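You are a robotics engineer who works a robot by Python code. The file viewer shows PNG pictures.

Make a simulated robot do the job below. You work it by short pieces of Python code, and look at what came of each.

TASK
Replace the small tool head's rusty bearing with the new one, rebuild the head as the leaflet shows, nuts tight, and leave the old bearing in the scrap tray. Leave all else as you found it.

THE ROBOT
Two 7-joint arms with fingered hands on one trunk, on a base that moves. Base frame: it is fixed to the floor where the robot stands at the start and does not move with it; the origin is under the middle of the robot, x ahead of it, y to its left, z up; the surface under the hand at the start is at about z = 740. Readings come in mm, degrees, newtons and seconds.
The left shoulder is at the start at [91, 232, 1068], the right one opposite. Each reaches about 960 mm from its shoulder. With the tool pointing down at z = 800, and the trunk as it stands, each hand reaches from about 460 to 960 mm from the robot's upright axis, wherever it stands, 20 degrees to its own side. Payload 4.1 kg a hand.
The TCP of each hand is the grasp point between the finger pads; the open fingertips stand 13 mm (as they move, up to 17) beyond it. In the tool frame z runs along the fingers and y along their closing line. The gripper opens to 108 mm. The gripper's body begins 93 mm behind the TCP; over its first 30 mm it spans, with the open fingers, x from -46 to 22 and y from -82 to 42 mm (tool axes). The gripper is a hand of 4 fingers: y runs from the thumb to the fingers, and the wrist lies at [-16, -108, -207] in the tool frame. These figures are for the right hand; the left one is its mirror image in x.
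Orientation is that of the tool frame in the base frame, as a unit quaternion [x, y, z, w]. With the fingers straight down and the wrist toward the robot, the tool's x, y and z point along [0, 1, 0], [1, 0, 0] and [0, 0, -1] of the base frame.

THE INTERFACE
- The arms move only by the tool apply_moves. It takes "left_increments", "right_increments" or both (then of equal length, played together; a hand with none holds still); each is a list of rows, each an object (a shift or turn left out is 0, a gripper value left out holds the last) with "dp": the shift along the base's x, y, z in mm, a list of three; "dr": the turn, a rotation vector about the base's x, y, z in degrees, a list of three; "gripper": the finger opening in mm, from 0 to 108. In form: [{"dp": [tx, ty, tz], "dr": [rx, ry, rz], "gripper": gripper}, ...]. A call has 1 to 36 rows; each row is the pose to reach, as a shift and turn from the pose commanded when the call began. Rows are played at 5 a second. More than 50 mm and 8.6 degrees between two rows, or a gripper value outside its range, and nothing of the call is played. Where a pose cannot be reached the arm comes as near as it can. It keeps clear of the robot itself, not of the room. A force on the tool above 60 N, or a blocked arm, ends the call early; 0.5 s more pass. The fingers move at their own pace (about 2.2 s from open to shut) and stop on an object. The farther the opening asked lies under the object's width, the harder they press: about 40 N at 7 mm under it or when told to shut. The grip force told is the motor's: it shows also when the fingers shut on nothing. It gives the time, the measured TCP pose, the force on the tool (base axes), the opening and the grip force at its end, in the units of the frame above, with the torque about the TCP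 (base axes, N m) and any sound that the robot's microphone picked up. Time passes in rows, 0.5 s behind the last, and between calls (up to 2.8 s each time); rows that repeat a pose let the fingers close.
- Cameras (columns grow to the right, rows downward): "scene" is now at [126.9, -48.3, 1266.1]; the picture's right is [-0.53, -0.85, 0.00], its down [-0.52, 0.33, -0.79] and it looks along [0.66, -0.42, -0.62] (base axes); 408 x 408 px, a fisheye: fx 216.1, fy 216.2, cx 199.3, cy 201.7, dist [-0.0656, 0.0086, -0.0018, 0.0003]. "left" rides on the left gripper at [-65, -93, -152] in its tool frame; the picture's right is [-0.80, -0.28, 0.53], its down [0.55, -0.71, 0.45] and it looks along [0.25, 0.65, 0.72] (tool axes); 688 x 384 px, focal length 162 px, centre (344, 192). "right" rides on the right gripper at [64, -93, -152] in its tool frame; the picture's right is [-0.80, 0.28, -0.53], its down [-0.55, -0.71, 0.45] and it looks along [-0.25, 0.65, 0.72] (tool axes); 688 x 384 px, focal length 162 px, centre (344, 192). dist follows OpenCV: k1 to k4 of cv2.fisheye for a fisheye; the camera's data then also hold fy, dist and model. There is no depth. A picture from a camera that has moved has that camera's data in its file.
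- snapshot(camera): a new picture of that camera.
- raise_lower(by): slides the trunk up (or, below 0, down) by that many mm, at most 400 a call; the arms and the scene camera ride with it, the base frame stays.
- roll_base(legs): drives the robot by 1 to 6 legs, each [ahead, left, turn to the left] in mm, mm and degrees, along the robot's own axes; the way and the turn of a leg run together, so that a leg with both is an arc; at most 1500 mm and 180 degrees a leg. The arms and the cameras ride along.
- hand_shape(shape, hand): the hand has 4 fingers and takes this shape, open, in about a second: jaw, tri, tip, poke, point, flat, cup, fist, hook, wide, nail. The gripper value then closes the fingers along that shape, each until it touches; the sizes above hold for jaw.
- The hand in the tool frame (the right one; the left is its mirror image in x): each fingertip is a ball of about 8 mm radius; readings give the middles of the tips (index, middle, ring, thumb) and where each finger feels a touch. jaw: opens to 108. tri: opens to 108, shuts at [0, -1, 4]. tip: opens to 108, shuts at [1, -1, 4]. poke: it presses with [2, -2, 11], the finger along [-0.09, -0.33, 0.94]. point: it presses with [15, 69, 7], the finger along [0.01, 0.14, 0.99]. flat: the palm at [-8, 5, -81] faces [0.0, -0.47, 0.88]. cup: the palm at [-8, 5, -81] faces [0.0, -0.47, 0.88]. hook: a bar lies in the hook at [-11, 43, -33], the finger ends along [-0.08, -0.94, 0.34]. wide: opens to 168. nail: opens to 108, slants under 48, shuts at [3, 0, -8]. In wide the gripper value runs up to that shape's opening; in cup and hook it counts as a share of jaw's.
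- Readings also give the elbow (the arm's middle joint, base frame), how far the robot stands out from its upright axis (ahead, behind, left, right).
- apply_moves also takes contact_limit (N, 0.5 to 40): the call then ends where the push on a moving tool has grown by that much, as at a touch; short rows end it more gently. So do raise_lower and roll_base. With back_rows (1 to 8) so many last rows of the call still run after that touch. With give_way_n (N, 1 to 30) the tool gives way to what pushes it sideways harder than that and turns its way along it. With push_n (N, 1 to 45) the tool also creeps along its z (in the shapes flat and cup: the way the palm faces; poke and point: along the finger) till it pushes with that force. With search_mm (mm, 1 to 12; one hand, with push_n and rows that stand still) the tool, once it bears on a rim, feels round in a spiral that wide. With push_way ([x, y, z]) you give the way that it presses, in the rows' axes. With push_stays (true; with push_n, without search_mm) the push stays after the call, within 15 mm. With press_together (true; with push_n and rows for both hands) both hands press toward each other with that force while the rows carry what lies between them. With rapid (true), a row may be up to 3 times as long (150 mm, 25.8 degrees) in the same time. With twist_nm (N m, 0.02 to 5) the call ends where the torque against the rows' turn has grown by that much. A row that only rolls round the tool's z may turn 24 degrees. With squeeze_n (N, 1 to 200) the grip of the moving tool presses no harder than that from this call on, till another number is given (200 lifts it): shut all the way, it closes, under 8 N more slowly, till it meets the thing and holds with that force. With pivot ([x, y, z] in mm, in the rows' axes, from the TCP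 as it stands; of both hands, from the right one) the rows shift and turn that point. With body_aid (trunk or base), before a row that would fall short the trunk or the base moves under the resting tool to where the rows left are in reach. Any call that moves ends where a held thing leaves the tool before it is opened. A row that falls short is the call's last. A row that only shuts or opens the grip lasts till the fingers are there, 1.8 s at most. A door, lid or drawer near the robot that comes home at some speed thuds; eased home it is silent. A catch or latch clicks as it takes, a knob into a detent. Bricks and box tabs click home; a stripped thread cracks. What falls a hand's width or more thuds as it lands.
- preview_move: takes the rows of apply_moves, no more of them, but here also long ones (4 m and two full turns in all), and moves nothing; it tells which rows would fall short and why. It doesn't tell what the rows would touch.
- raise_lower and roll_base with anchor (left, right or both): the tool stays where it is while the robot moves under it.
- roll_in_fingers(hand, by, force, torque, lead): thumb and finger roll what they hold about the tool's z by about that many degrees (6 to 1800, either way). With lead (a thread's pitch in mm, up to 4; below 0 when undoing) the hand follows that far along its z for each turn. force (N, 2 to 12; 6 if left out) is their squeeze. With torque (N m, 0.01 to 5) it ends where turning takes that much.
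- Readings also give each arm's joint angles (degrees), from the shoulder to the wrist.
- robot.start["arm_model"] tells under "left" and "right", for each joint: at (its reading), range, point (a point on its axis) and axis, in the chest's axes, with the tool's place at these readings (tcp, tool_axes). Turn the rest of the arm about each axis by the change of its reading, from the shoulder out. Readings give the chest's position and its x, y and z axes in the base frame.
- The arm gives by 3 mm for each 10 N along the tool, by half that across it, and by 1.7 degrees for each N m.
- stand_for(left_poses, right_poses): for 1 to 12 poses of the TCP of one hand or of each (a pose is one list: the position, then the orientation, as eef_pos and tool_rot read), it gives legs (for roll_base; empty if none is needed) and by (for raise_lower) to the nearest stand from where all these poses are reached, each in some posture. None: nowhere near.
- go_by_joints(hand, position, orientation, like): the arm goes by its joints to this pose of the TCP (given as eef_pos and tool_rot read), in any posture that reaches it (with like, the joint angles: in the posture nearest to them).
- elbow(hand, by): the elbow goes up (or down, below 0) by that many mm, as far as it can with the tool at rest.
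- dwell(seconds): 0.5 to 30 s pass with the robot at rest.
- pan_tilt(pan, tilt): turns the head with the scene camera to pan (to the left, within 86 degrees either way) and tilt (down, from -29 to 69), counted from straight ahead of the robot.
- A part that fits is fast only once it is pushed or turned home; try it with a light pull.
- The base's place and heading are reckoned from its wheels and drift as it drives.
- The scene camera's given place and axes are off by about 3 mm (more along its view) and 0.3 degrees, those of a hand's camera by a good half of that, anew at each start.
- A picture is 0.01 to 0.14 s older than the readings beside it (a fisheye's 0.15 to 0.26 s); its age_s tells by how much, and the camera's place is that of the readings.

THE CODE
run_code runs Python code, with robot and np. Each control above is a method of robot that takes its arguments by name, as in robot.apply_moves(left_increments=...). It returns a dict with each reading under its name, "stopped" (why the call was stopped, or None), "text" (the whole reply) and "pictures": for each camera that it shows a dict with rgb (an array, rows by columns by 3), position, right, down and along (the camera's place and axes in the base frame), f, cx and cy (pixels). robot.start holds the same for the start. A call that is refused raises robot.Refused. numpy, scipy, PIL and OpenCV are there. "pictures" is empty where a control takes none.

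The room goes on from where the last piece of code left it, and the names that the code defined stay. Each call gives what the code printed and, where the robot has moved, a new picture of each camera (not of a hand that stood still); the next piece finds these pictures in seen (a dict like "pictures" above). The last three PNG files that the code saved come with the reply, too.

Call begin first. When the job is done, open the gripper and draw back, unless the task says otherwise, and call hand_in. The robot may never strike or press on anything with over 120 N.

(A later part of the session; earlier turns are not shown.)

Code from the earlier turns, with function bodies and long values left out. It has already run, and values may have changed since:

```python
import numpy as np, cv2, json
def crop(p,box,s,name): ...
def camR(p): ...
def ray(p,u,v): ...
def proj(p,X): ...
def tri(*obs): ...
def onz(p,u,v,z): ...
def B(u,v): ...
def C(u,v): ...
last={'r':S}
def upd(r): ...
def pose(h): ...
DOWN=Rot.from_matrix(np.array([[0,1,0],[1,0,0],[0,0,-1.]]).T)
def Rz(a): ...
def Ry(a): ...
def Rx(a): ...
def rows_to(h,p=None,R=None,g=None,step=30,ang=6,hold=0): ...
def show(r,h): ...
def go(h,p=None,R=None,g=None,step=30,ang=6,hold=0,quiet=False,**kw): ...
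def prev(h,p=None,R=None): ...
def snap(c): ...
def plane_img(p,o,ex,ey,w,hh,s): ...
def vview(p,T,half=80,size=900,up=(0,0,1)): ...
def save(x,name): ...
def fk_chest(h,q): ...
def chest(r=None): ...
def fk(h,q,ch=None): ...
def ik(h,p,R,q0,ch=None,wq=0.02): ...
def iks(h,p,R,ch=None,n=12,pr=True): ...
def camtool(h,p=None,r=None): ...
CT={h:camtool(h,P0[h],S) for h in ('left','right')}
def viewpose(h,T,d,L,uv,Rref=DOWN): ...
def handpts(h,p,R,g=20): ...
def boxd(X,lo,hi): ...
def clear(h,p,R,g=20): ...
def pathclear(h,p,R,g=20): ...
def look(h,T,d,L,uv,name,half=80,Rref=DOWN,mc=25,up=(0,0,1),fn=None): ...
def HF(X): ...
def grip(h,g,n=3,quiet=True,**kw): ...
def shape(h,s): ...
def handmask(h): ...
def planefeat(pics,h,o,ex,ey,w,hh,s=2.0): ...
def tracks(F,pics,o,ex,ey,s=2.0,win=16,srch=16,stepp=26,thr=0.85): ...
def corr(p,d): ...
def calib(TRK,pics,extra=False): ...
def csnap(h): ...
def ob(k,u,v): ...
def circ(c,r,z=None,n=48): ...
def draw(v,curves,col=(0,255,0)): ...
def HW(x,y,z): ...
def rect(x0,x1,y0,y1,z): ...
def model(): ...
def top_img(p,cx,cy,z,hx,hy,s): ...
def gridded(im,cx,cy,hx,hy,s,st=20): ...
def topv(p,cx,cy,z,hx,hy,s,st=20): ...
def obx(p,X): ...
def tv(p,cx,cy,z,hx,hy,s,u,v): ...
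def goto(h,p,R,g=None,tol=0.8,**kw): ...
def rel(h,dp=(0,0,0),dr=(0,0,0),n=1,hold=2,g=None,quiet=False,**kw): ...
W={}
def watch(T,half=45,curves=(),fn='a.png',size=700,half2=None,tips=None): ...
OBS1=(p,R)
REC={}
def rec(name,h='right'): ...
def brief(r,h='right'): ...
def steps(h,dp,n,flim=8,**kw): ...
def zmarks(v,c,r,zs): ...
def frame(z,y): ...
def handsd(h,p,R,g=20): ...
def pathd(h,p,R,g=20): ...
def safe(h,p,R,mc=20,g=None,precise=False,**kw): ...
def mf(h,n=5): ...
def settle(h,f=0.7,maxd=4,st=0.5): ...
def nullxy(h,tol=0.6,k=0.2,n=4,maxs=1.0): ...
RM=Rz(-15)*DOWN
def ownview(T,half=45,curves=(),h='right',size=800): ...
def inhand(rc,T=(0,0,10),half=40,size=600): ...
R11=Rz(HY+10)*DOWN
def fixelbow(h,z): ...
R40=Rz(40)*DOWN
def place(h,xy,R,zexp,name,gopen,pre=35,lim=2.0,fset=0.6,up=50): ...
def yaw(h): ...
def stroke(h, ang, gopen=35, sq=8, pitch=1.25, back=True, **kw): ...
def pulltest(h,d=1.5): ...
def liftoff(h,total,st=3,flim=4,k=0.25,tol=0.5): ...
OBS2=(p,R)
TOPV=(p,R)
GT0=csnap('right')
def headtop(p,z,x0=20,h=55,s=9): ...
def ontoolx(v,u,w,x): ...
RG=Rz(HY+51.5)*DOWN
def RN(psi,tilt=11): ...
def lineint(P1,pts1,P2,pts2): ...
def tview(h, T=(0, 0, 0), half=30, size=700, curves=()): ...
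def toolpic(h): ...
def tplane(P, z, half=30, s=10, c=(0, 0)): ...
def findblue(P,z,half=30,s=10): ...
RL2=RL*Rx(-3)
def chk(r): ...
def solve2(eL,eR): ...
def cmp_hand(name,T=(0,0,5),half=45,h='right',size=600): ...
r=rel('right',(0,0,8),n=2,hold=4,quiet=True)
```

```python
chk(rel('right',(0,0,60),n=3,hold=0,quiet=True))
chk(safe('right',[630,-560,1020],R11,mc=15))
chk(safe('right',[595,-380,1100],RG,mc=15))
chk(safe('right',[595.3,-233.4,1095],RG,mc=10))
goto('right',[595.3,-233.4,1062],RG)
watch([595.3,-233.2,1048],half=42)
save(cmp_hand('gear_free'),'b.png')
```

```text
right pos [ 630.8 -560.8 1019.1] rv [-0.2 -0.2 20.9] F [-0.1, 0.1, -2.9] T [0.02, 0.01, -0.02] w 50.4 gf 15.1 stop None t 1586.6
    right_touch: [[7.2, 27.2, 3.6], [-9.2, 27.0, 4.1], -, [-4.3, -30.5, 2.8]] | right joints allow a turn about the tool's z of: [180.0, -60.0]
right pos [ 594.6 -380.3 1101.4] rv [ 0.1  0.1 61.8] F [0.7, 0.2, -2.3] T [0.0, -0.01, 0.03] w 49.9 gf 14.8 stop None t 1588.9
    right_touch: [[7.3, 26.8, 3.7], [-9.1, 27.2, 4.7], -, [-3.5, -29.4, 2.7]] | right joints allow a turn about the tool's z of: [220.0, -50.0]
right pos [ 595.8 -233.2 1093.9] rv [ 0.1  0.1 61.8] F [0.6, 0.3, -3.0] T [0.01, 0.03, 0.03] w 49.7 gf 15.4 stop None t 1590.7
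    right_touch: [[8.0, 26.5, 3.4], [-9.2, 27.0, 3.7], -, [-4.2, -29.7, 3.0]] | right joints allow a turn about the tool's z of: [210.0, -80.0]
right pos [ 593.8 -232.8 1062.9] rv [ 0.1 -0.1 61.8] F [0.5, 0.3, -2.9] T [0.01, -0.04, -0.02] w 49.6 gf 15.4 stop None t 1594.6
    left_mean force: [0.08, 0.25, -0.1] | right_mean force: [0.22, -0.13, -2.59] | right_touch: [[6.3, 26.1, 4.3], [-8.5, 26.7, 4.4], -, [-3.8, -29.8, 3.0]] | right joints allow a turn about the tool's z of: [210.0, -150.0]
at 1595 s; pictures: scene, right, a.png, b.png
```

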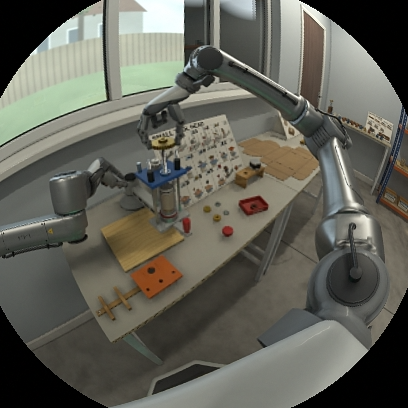

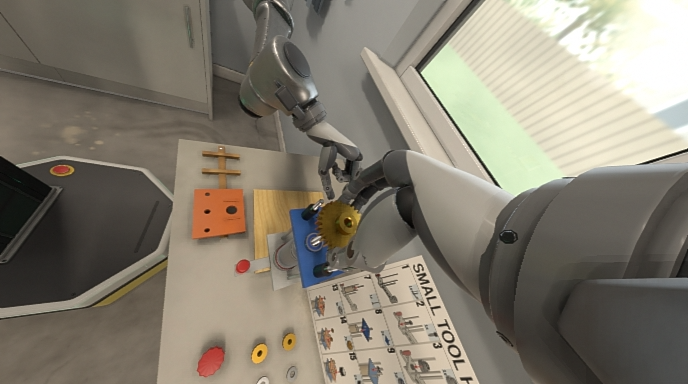

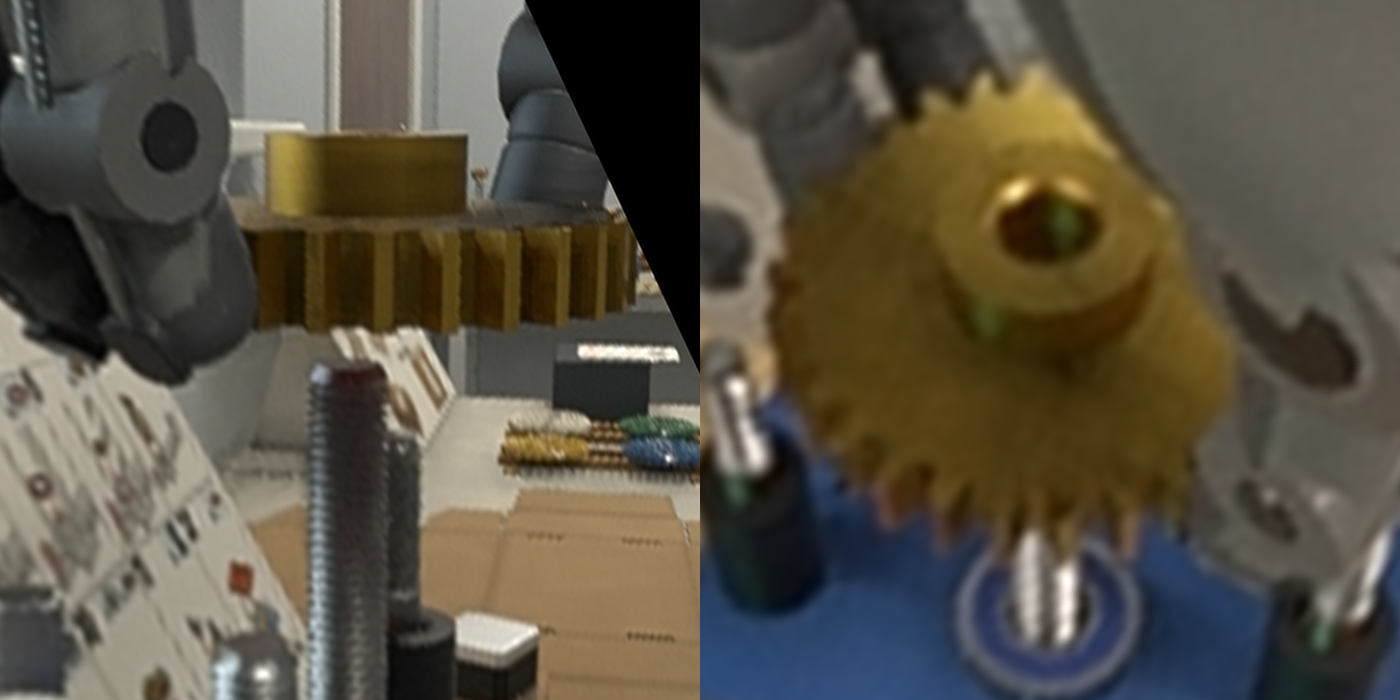

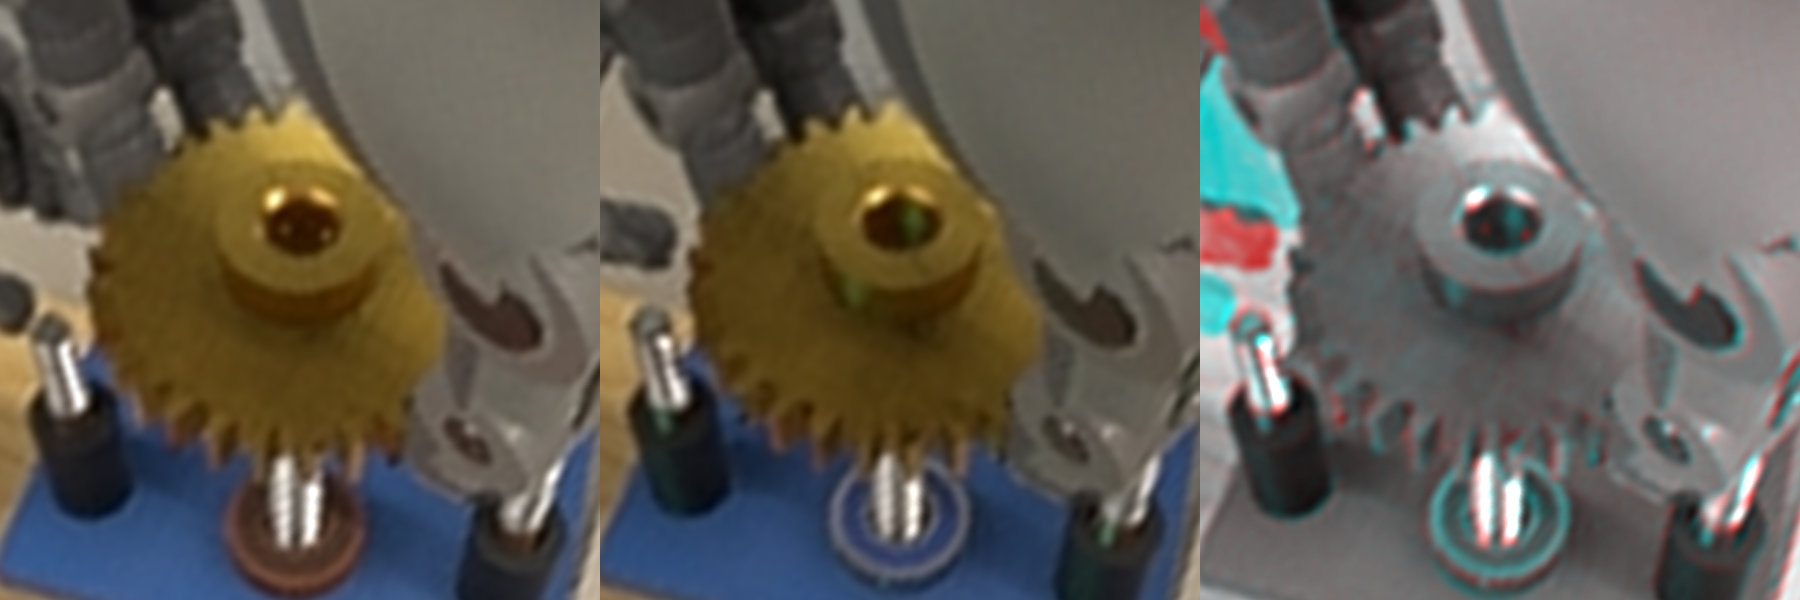

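```python
d=solve2(-2.2,0)
r=chk(rel('right',d+[0,0,-3],n=2,hold=4,quiet=True)); brief(r)
watch([595.3,-233.2,1052],half=28,half2=45)
```

```text
axes [[-0.93, -0.36], [0.44, -0.9]] shift [2. 1.]
[ 596.7 -231.9 1060.2] F [0.09, -0.12, -2.36] T [0.02, -0.01, -0.05] w 49.6 gf 14.9
at 1596 s; pictures: scene, right, a.png
```

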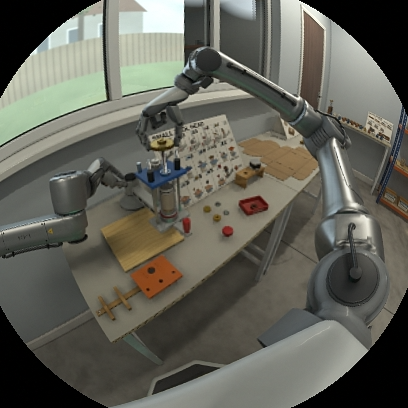

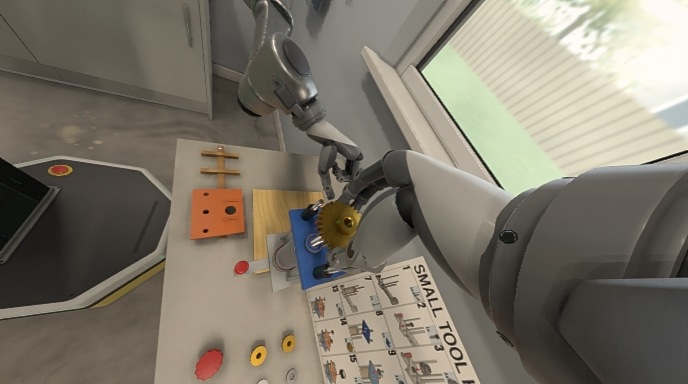

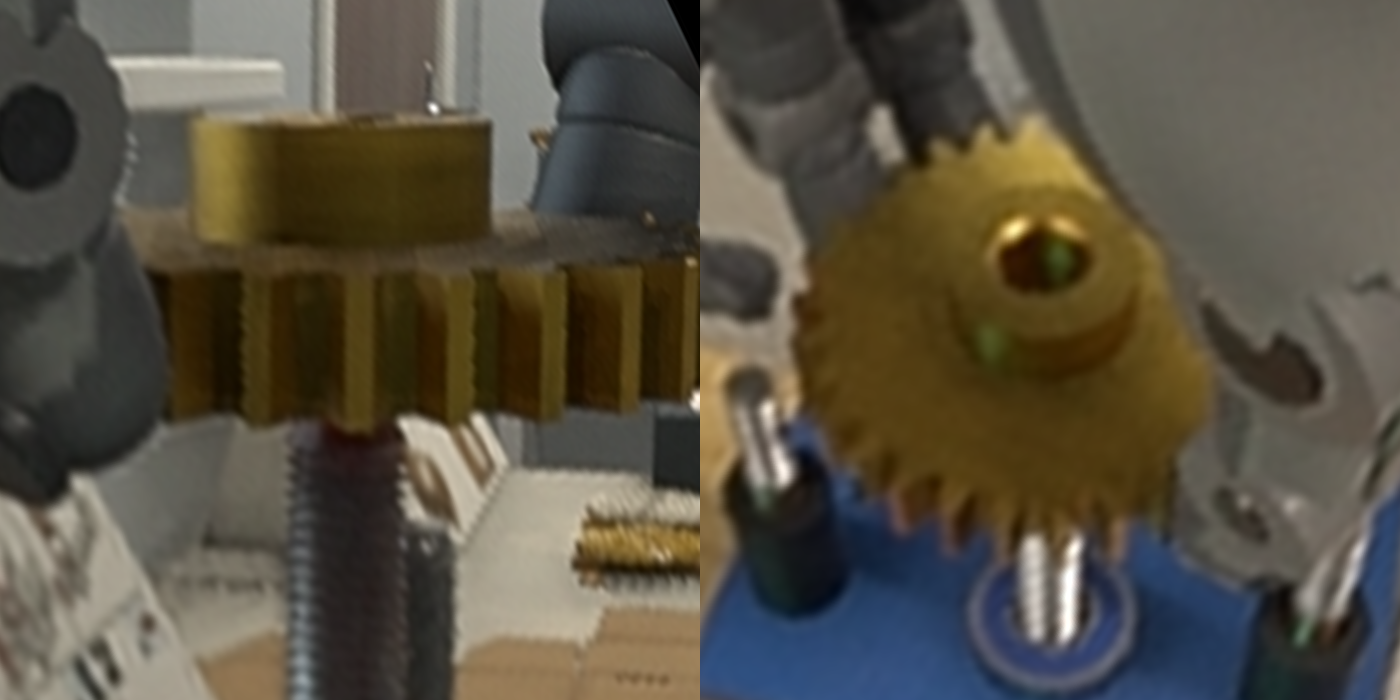

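```python
d=solve2(0.4,1.0)
r=chk(rel('right',d,n=1,hold=2,quiet=True)); brief(r)
r=rel('right',(0,0,-22),n=11,hold=3,contact_limit=2.5,quiet=True); brief(r)
watch([595.3,-233.2,1040],half=40,half2=45)
```

```text
axes [[-0.93, -0.36], [0.44, -0.9]] shift [ 0.  -1.1]
[ 597.7 -232.3 1060. ] F [-0.15, -0.05, -2.66] T [-0.02, 0.0, -0.01] w 49.6 gf 15.1  
[ 596.9 -233.6 1038.2] F [0.11, 0.02, -2.44] T [-0.01, 0.0, 0.0] w 49.6 gf 15.0
at 1601 s; pictures: scene, right, a.png
```

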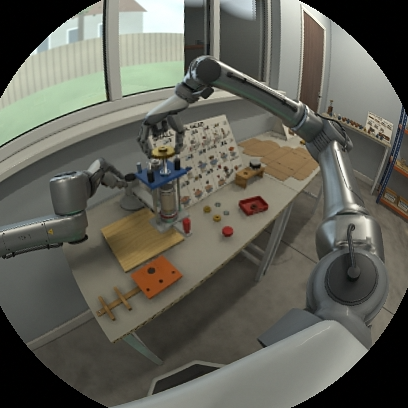

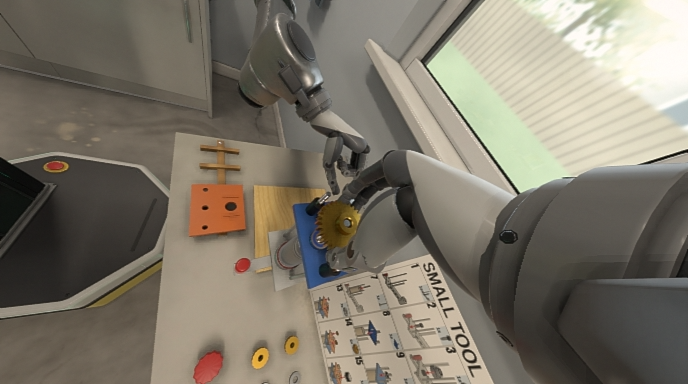

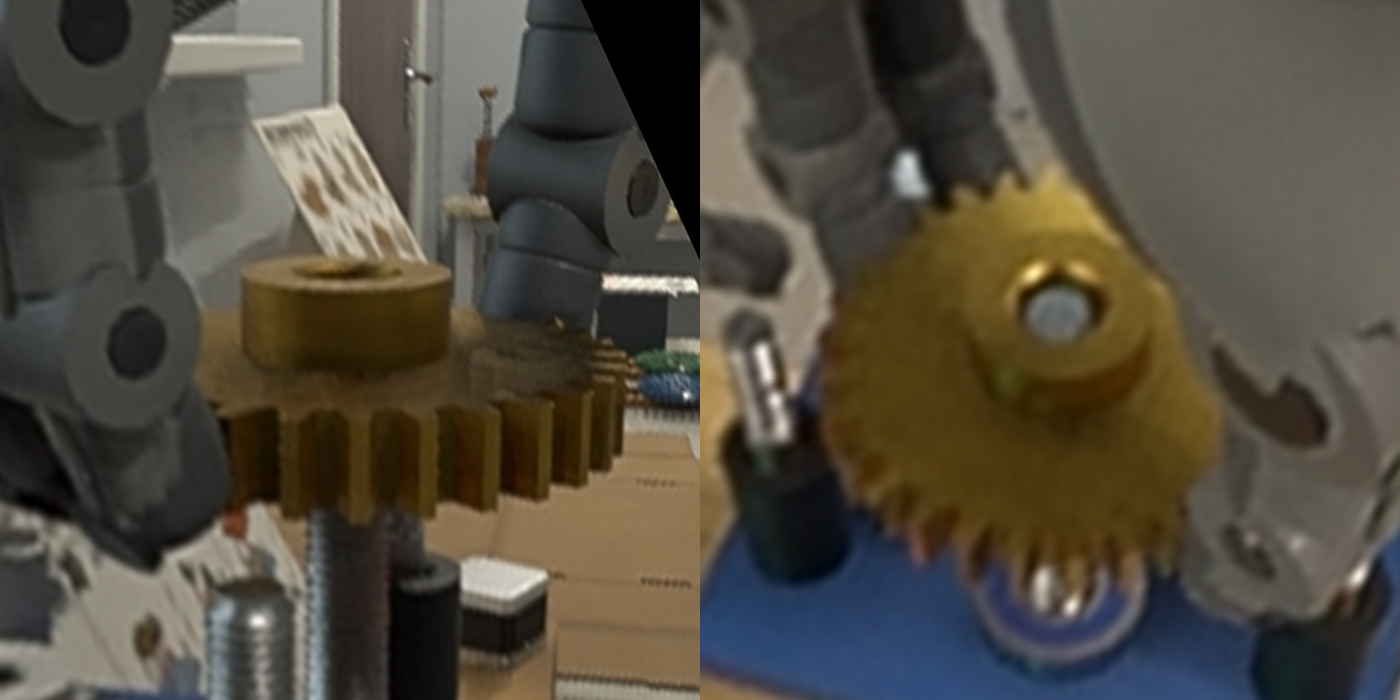

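```python
r=rel('right',(-0.7,0,-36),n=12,hold=4,contact_limit=2.5,quiet=True); brief(r); print(r.get('right_touch'))
print(REC['gear_16']['p'])
watch([615,-229,992],half=45,half2=45)
save(cmp_hand('gear_16',half=60),'b.png')
```

```text
[ 595.4 -233.6 1001.1] F [-0.07, 0.14, -2.2] T [-0.01, -0.01, -0.01] w 49.6 gf 15.0  
[[7.1, 27.1, 4.0], [-9.2, 26.7, 5.3], None, [-4.5, -29.9, 2.6]]
[ 595.4 -233.2 1003.9]
at 1605 s; pictures: scene, right, a.png, b.png
```

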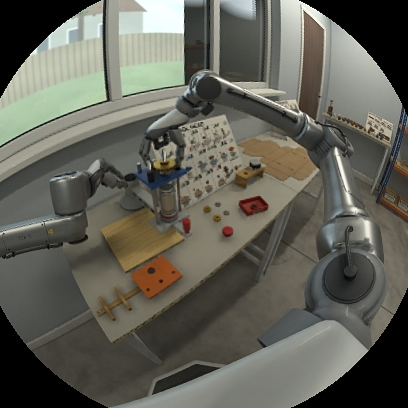

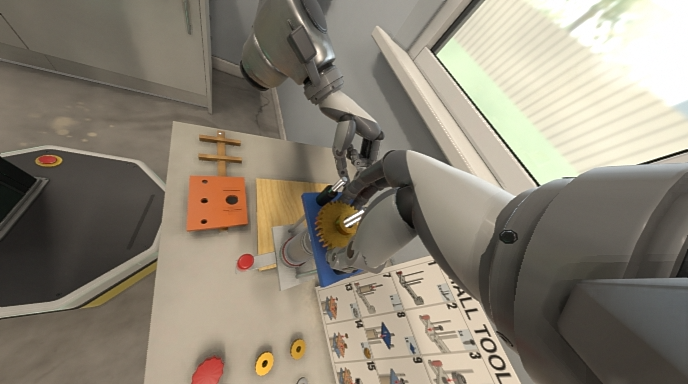

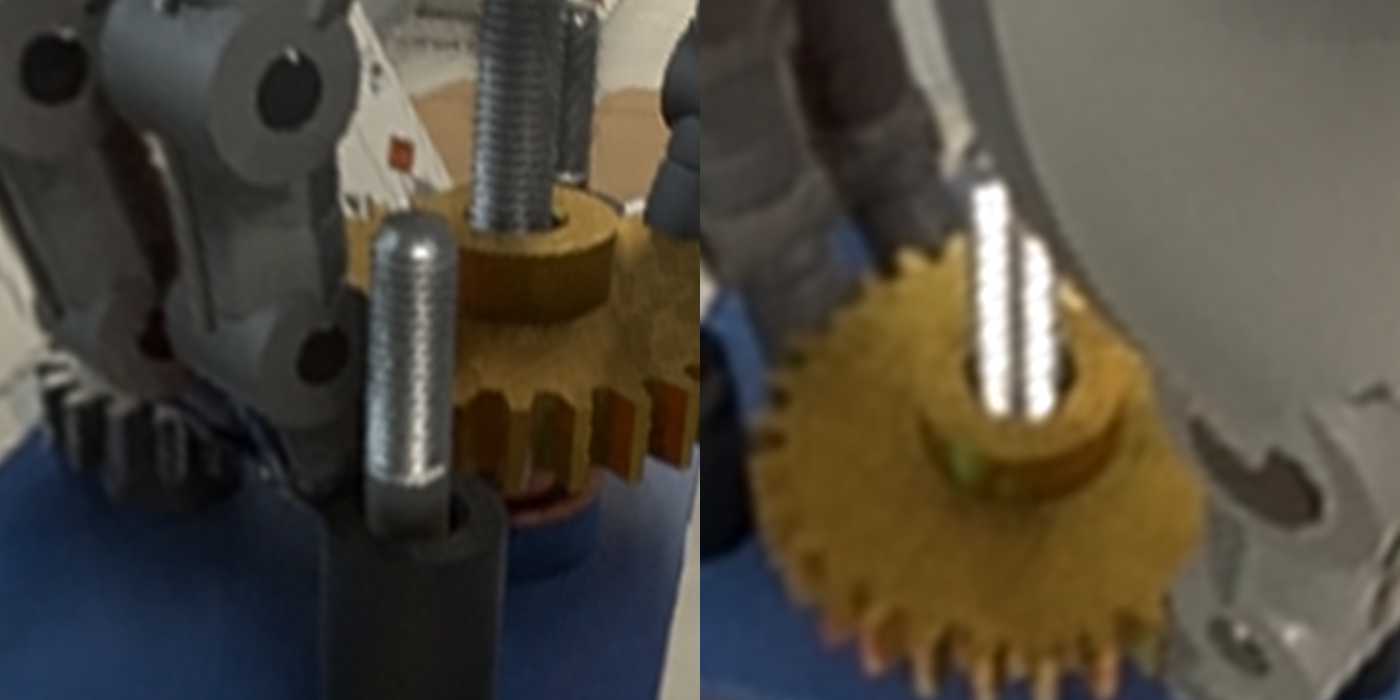

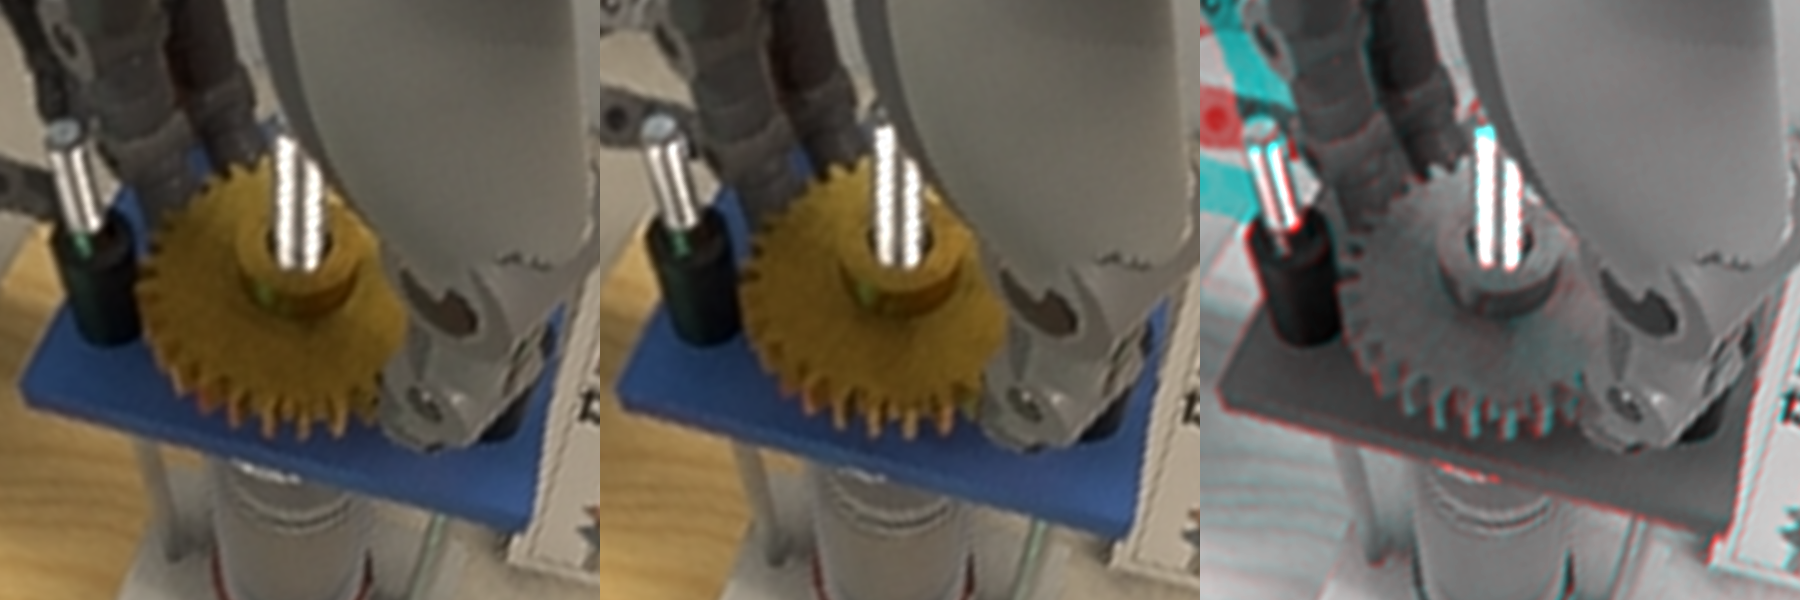

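```python
r=chk(rel('right',(0,0,0),(0,0,-1.3),n=1,hold=1,quiet=True))
r=rel('right',(0,0,-13),n=13,hold=4,contact_limit=2.0,quiet=True); brief(r); print(r.get('right_touch'))
watch([610,-230,985],half=45,half2=50)
save(cmp_hand('gear_seat',half=60),'b.png')
```

```text
[ 596.  -232.9  988.1] F [0.03, 0.18, -2.72] T [-0.02, -0.01, 0.02] w 49.1 gf 15.0  
[[7.6, 26.4, 3.4], [-8.8, 26.9, 4.9], None, [-3.7, -29.4, 3.2]]
at 1610 s; pictures: scene, right, a.png, b.png
```

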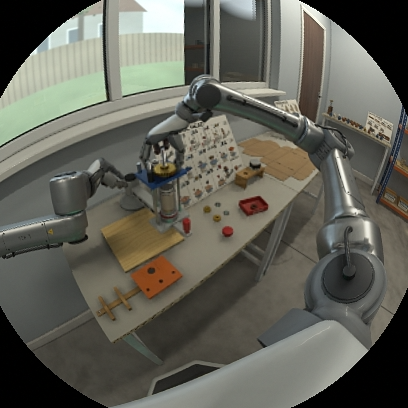

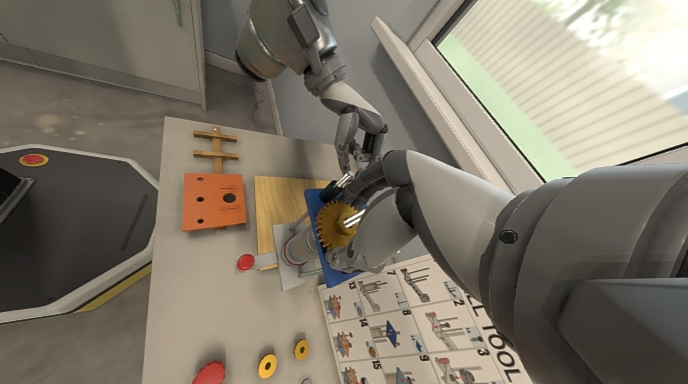

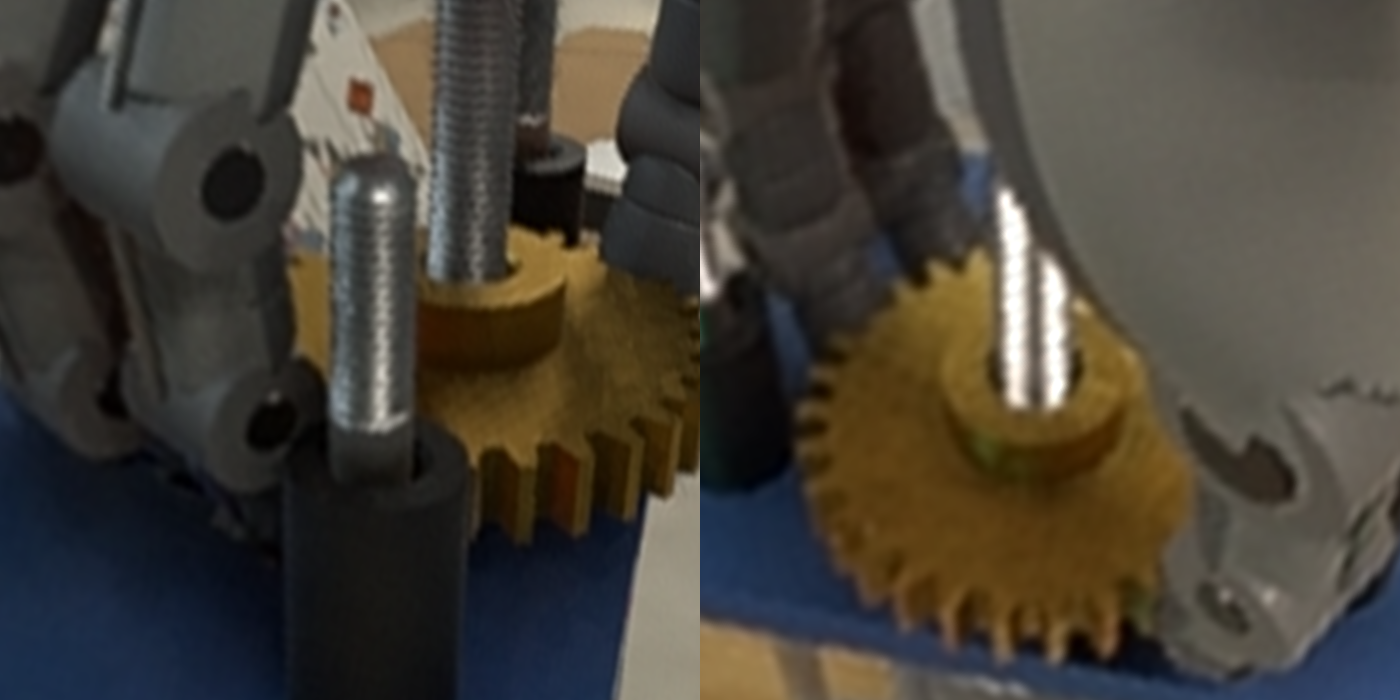

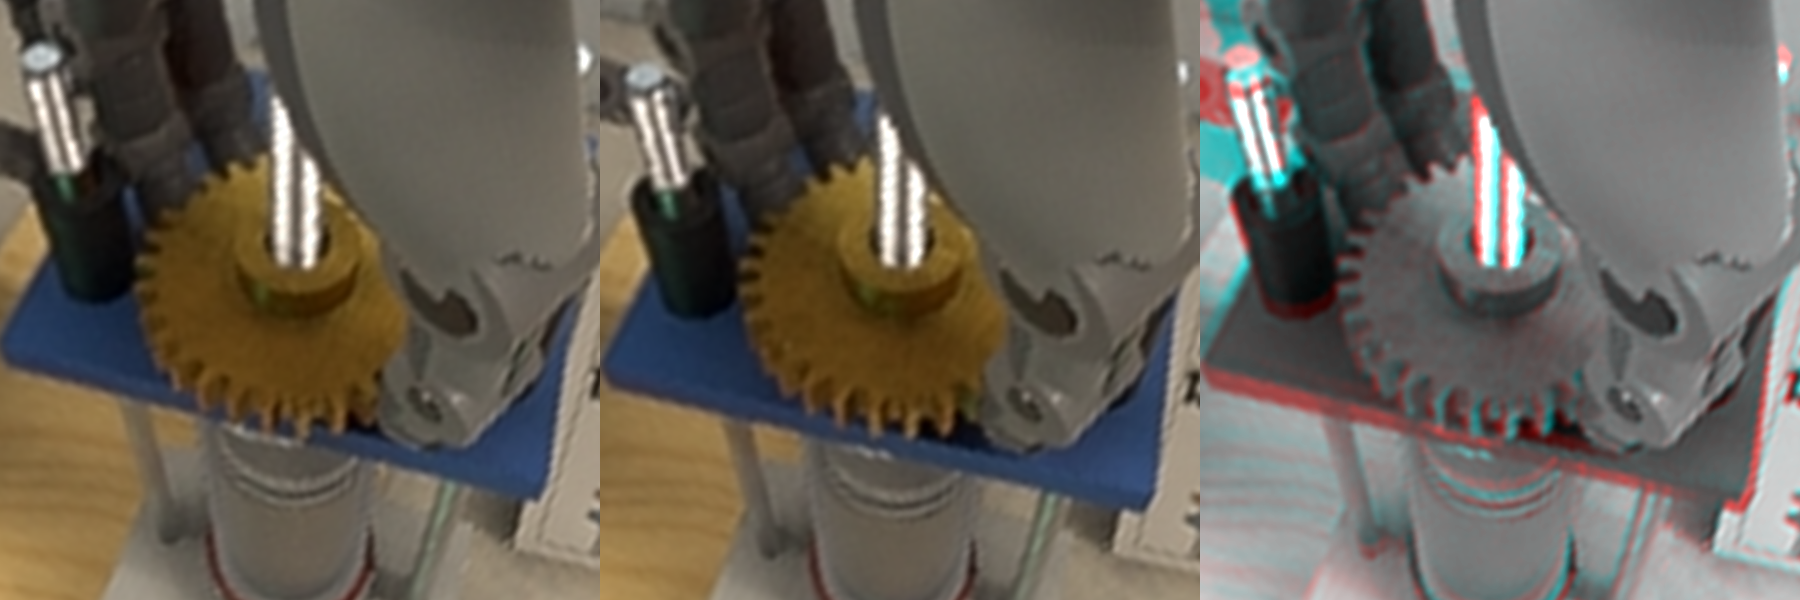

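```python
ok=settle('right',f=0.0,maxd=5,st=0.5); print(ok,last['r'].get('right_touch'))
save(cmp_hand('gear_seat',half=60),'b.png')
```

```text
settle [ 596.  -232.9  988.1] [-0.  -0.3 -2.5]
  settle [ 594.6 -233.9  988.4] [ 0.1  0.1 -2.5]
  settle [ 594.6 -233.9  988.4] [ 0.4  0.1 -2.5]
  settle [ 596.3 -233.7  986.2] [ 0.3  0.  -2.5]
  settle [ 596.3 -233.7  986.2] [ 0.3  0.1 -2.4]
  settle [ 595.  -233.7  985.8] [ 0.3  0.1 -1.8]
  settle [ 595.3 -234.   985.6] [-0.1  0.8 -0.5]
  settle [ 595.3 -234.1  985.6] [ 0.2  0.5 -0.1]
  settle [ 595.3 -234.1  985.6] [-0.2  0.3 -0.3]
  settle [ 595.4 -234.2  985.3] [-0.6  1.5  2.4]
True [[7.0, 26.6, 4.3], [-9.1, 27.0, 4.6], None, [-3.5, -29.7, 3.0]]
at 1631 s; pictures: scene, right, b.png
```

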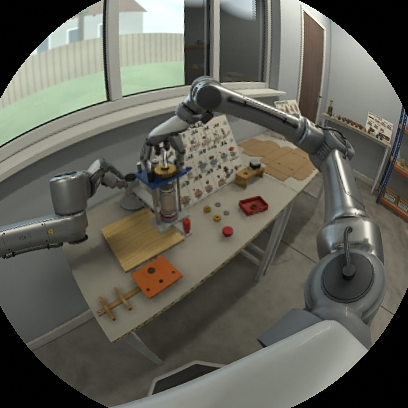

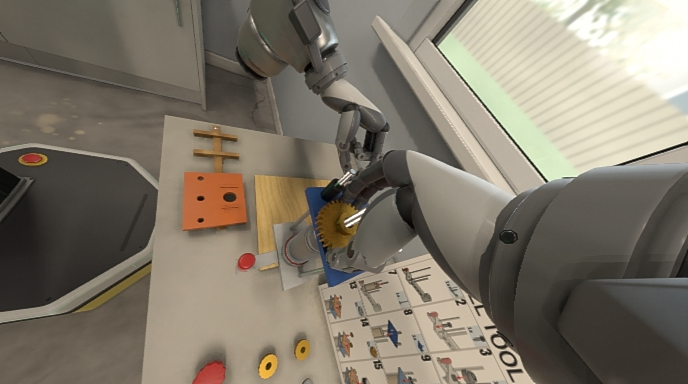

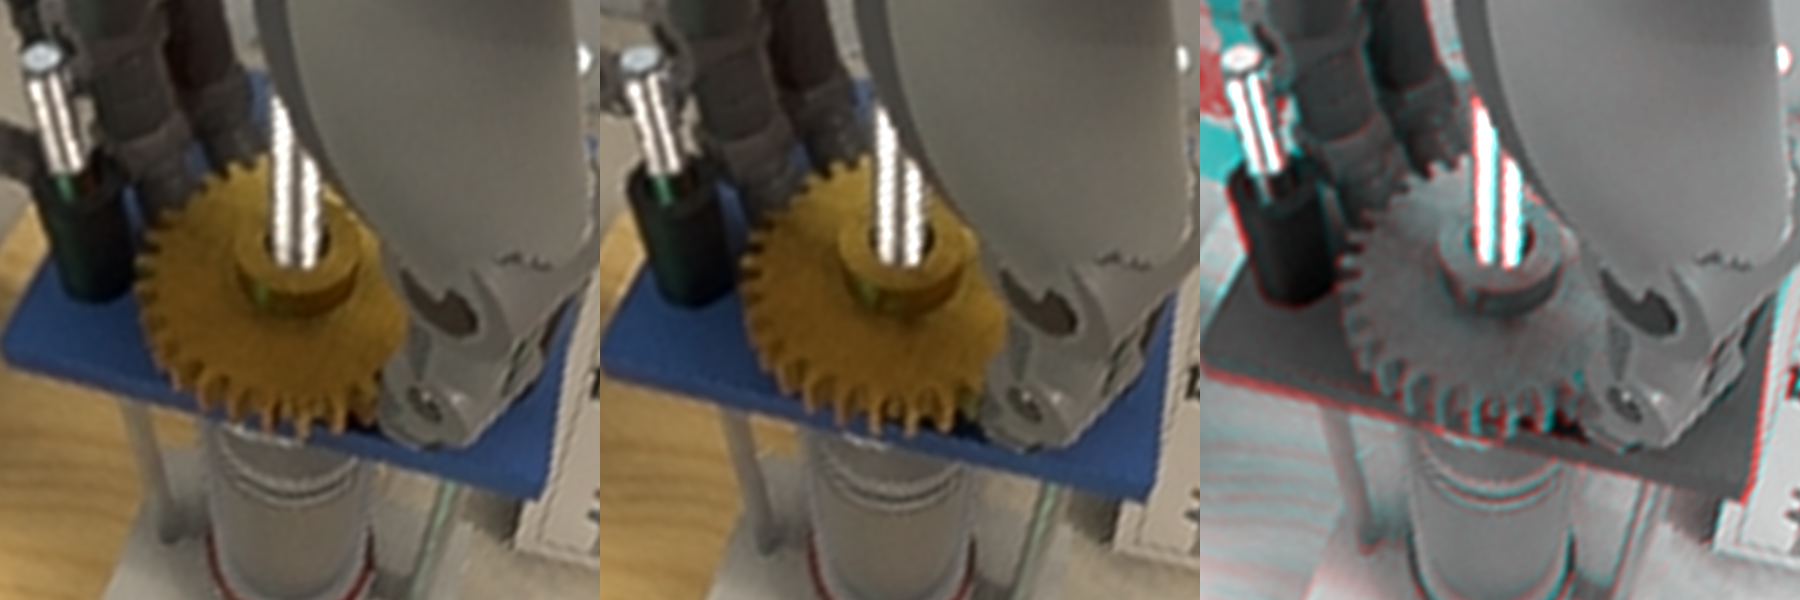

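```python
r=rel('right',(0,0,0.6),hold=1,quiet=True)
r=grip('right',66,n=5); brief(r); print(r.get('right_touch'))
r=rel('right',(0,0,24),n=6,hold=1,contact_limit=2.5,quiet=True); brief(r); print(r.get('right_touch'))
if not r['stopped']:
    r=rel('right',(0,0,75),n=8,hold=2,contact_limit=3,quiet=True); brief(r); print(r.get('right_touch'))
watch([615,-229,988],half=55,half2=60)
```

```text
[ 594.9 -234.5  985. ] F [0.0, 0.63, -0.23] T [-0.01, -0.01, 0.02] w 66.8 gf 0.1  
None
[ 596.1 -232.4 1008.7] F [0.6, 0.4, 0.6] T [0.02, -0.01, 0.01] w 66.8 gf 0.1  
None
[ 593.8 -233.3 1082.9] F [-0.07, -0.07, 0.18] T [-0.02, -0.03, 0.01] w 66.8 gf 0.1  
None
at 1640 s; pictures: scene, right, a.png
```

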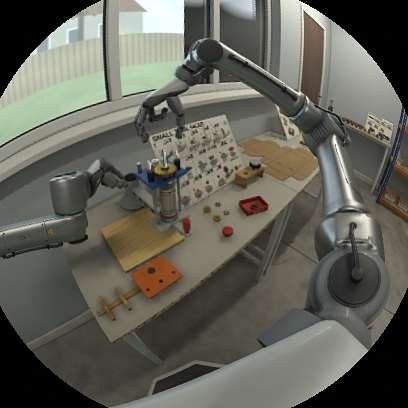

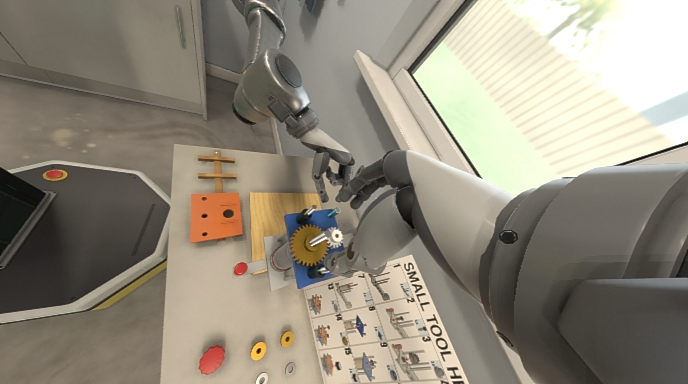

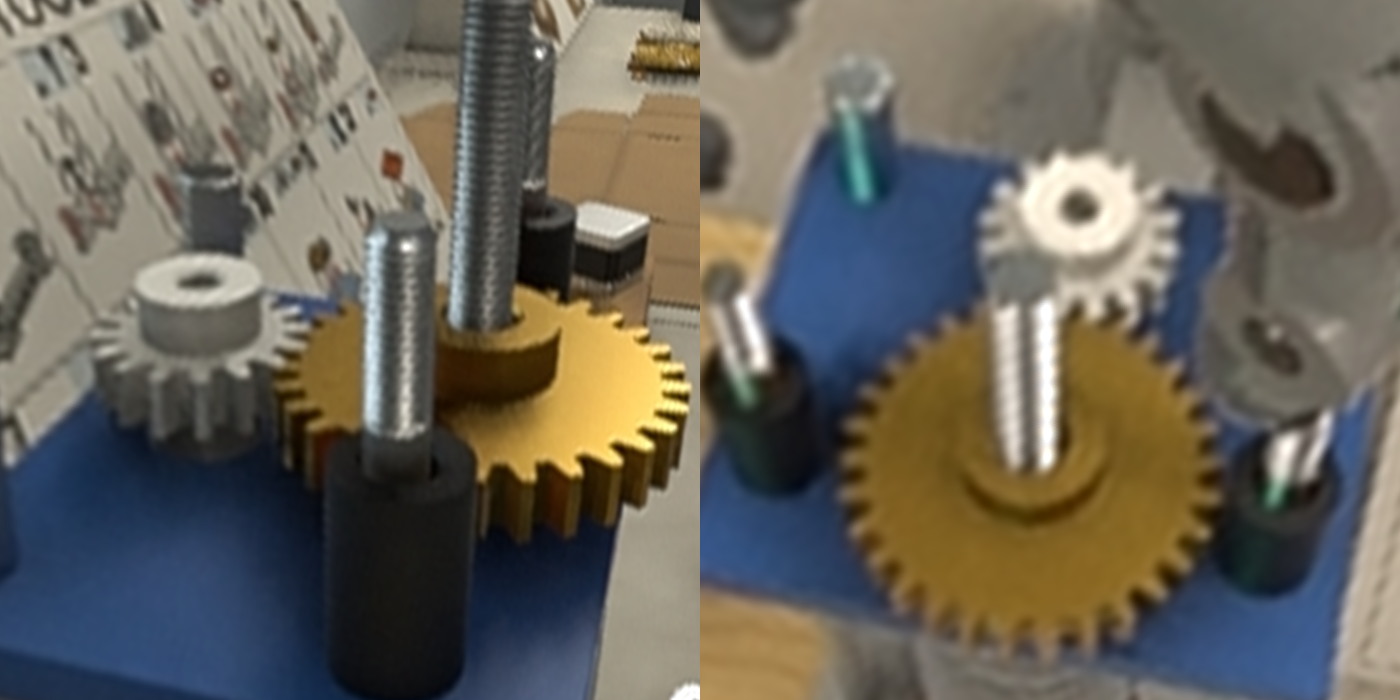

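```python
print(TOPV[0],(TOPV[1]*DOWN.inv()).as_rotvec(degrees=True),type(GT0),GT0['position'] if isinstance(GT0,dict) else GT0.shape)
print(pathclear('right',TOPV[0],TOPV[1],66),pathd('right',TOPV[0],TOPV[1])); prev('right',TOPV[0],TOPV[1])
for k in ('plate_seat','plate_16','plate_32','plate_free','plate_rack'):
    q=REC[k]['r']; print(k,q['left_eef_pos'],(REC[k]['R']*DOWN.inv()).as_rotvec(degrees=True),q.get('left_touch'),q['left_gripper_width'],q['left_gripper_force'],q['left_joint angles'],q['right_eef_pos'])
```

```text
[ 662.7 -363.6  999.7] [-25.3  17.    0.3] <class 'dict'> [ 607.8 -232.6 1128.2]
{'head': -9, 'top': -9, 'handle': 153, 'table': 217, 'leaf': 78} 110
every row is in reach
right fingertips at the last pose, as now bent (base frame): [[702.0, -359.0, 981.0], [703.0, -376.0, 988.0], [676.0, -362.0, 1065.0], [625.0, -366.0, 1011.0]]
plate_seat [620.3, -233.2, 1005.3] [ 0.1 -0.1 10.3] [[-8.9, 49.8, -1.2], [9.7, 48.5, 3.8], [27.1, 48.6, -0.3], [5.9, -48.1, -0.1]] 94.8 20.2 [113.5, 8.6, -78.4, 78.0, 74.7, -92.5, 102.5] [664.7, -347.5, 933.1]
plate_16 [620.3, -234.2, 1022.0] [-0.1 -0.2 10.2] [[-9.2, 48.1, -1.3], [8.5, 48.2, 5.0], [27.0, 48.9, 0.1], [5.5, -48.2, 0.2]] 95.1 19.6 [114.6, 8.9, -77.2, 76.9, 75.4, -93.3, 101.2] [664.8, -347.5, 933.0]
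plate_32 [620.5, -232.7, 1039.5] [-0.1 -0.2 10.3] [[-8.8, 48.8, -1.2], [8.1, 47.8, 4.2], [27.4, 47.7, -0.1], [5.6, -47.8, 0.5]] 94.4 19.9 [115.7, 9.0, -76.1, 75.6, 76.1, -94.2, 99.8] [664.8, -347.5, 933.0]
plate_free [620.8, -233.8, 1062.2] [-0.1 -0.2 10.2] [[-8.5, 47.9, -0.4], [9.9, 48.8, 5.1], [27.5, 48.2, 0.2], [5.7, -48.1, 1.6]] 95.4 20.2 [117.4, 9.0, -74.7, 73.5, 77.2, -95.3, 97.8] [664.8, -347.5, 933.0]
plate_rack [455.4, -116.7, 759.5] [ 0.5  0.3 10.6] [[-10.3, 49.1, -1.2], [9.2, 48.8, 4.8], [26.6, 48.5, 0.5], [5.4, -46.2, 0.1]] 95.2 20.1 [94.9, 14.6, -98.0, 124.1, 55.9, -96.4, 143.6] [664.6, -347.3, 933.2]
at 1640 s; pictures: scene
```

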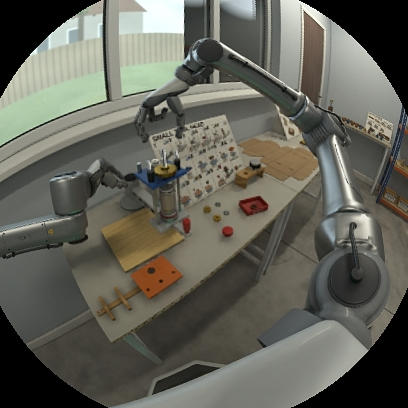

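```python
safe('right',[620,-380,1095],R40,mc=8)
shape('right','tip'); grip('right',20,n=3)
safe('right',[662,-380,1050],TOPV[1],mc=10)
safe('right',TOPV[0],TOPV[1],mc=8,precise=True)
GT1=csnap('right')
save(np.hstack([headtop(GT0,988,h=50,s=8),headtop(GT1,988,h=50,s=8)]),'a.png')
```

```text
right pos [ 620.4 -381.6 1098.6] rv [ 0.3  0.  39.7] F [-0.6, 0.4, 0.4] T [0.01, 0.03, -0.03] w 66.8 gf 0.0 stop None t 1641.9
    right joints allow a turn about the tool's z of: [190.0, -70.0]
right pos [ 664.3 -378.4 1048. ] rv [-25.2  17.    0.4] F [-0.4, 0.2, -0.1] T [0.02, 0.03, 0.0] w 17.3 gf 0.0 stop None t 1647.7
    right joints allow a turn about the tool's z of: [120.0, -90.0]
right pos [ 662.3 -365.4  999.5] rv [-25.3  17.3   0.3] F [-0.7, -0.1, 0.0] T [-0.01, -0.03, -0.02] w 17.3 gf 0.1 stop None t 1650.1
    left_mean force: [-0.05, 0.19, 0.03] | right_mean force: [0.22, -0.2, 0.02] | right joints allow a turn about the tool's z of: [120.0, -100.0]
at 1650 s; pictures: scene, right, a.png
```

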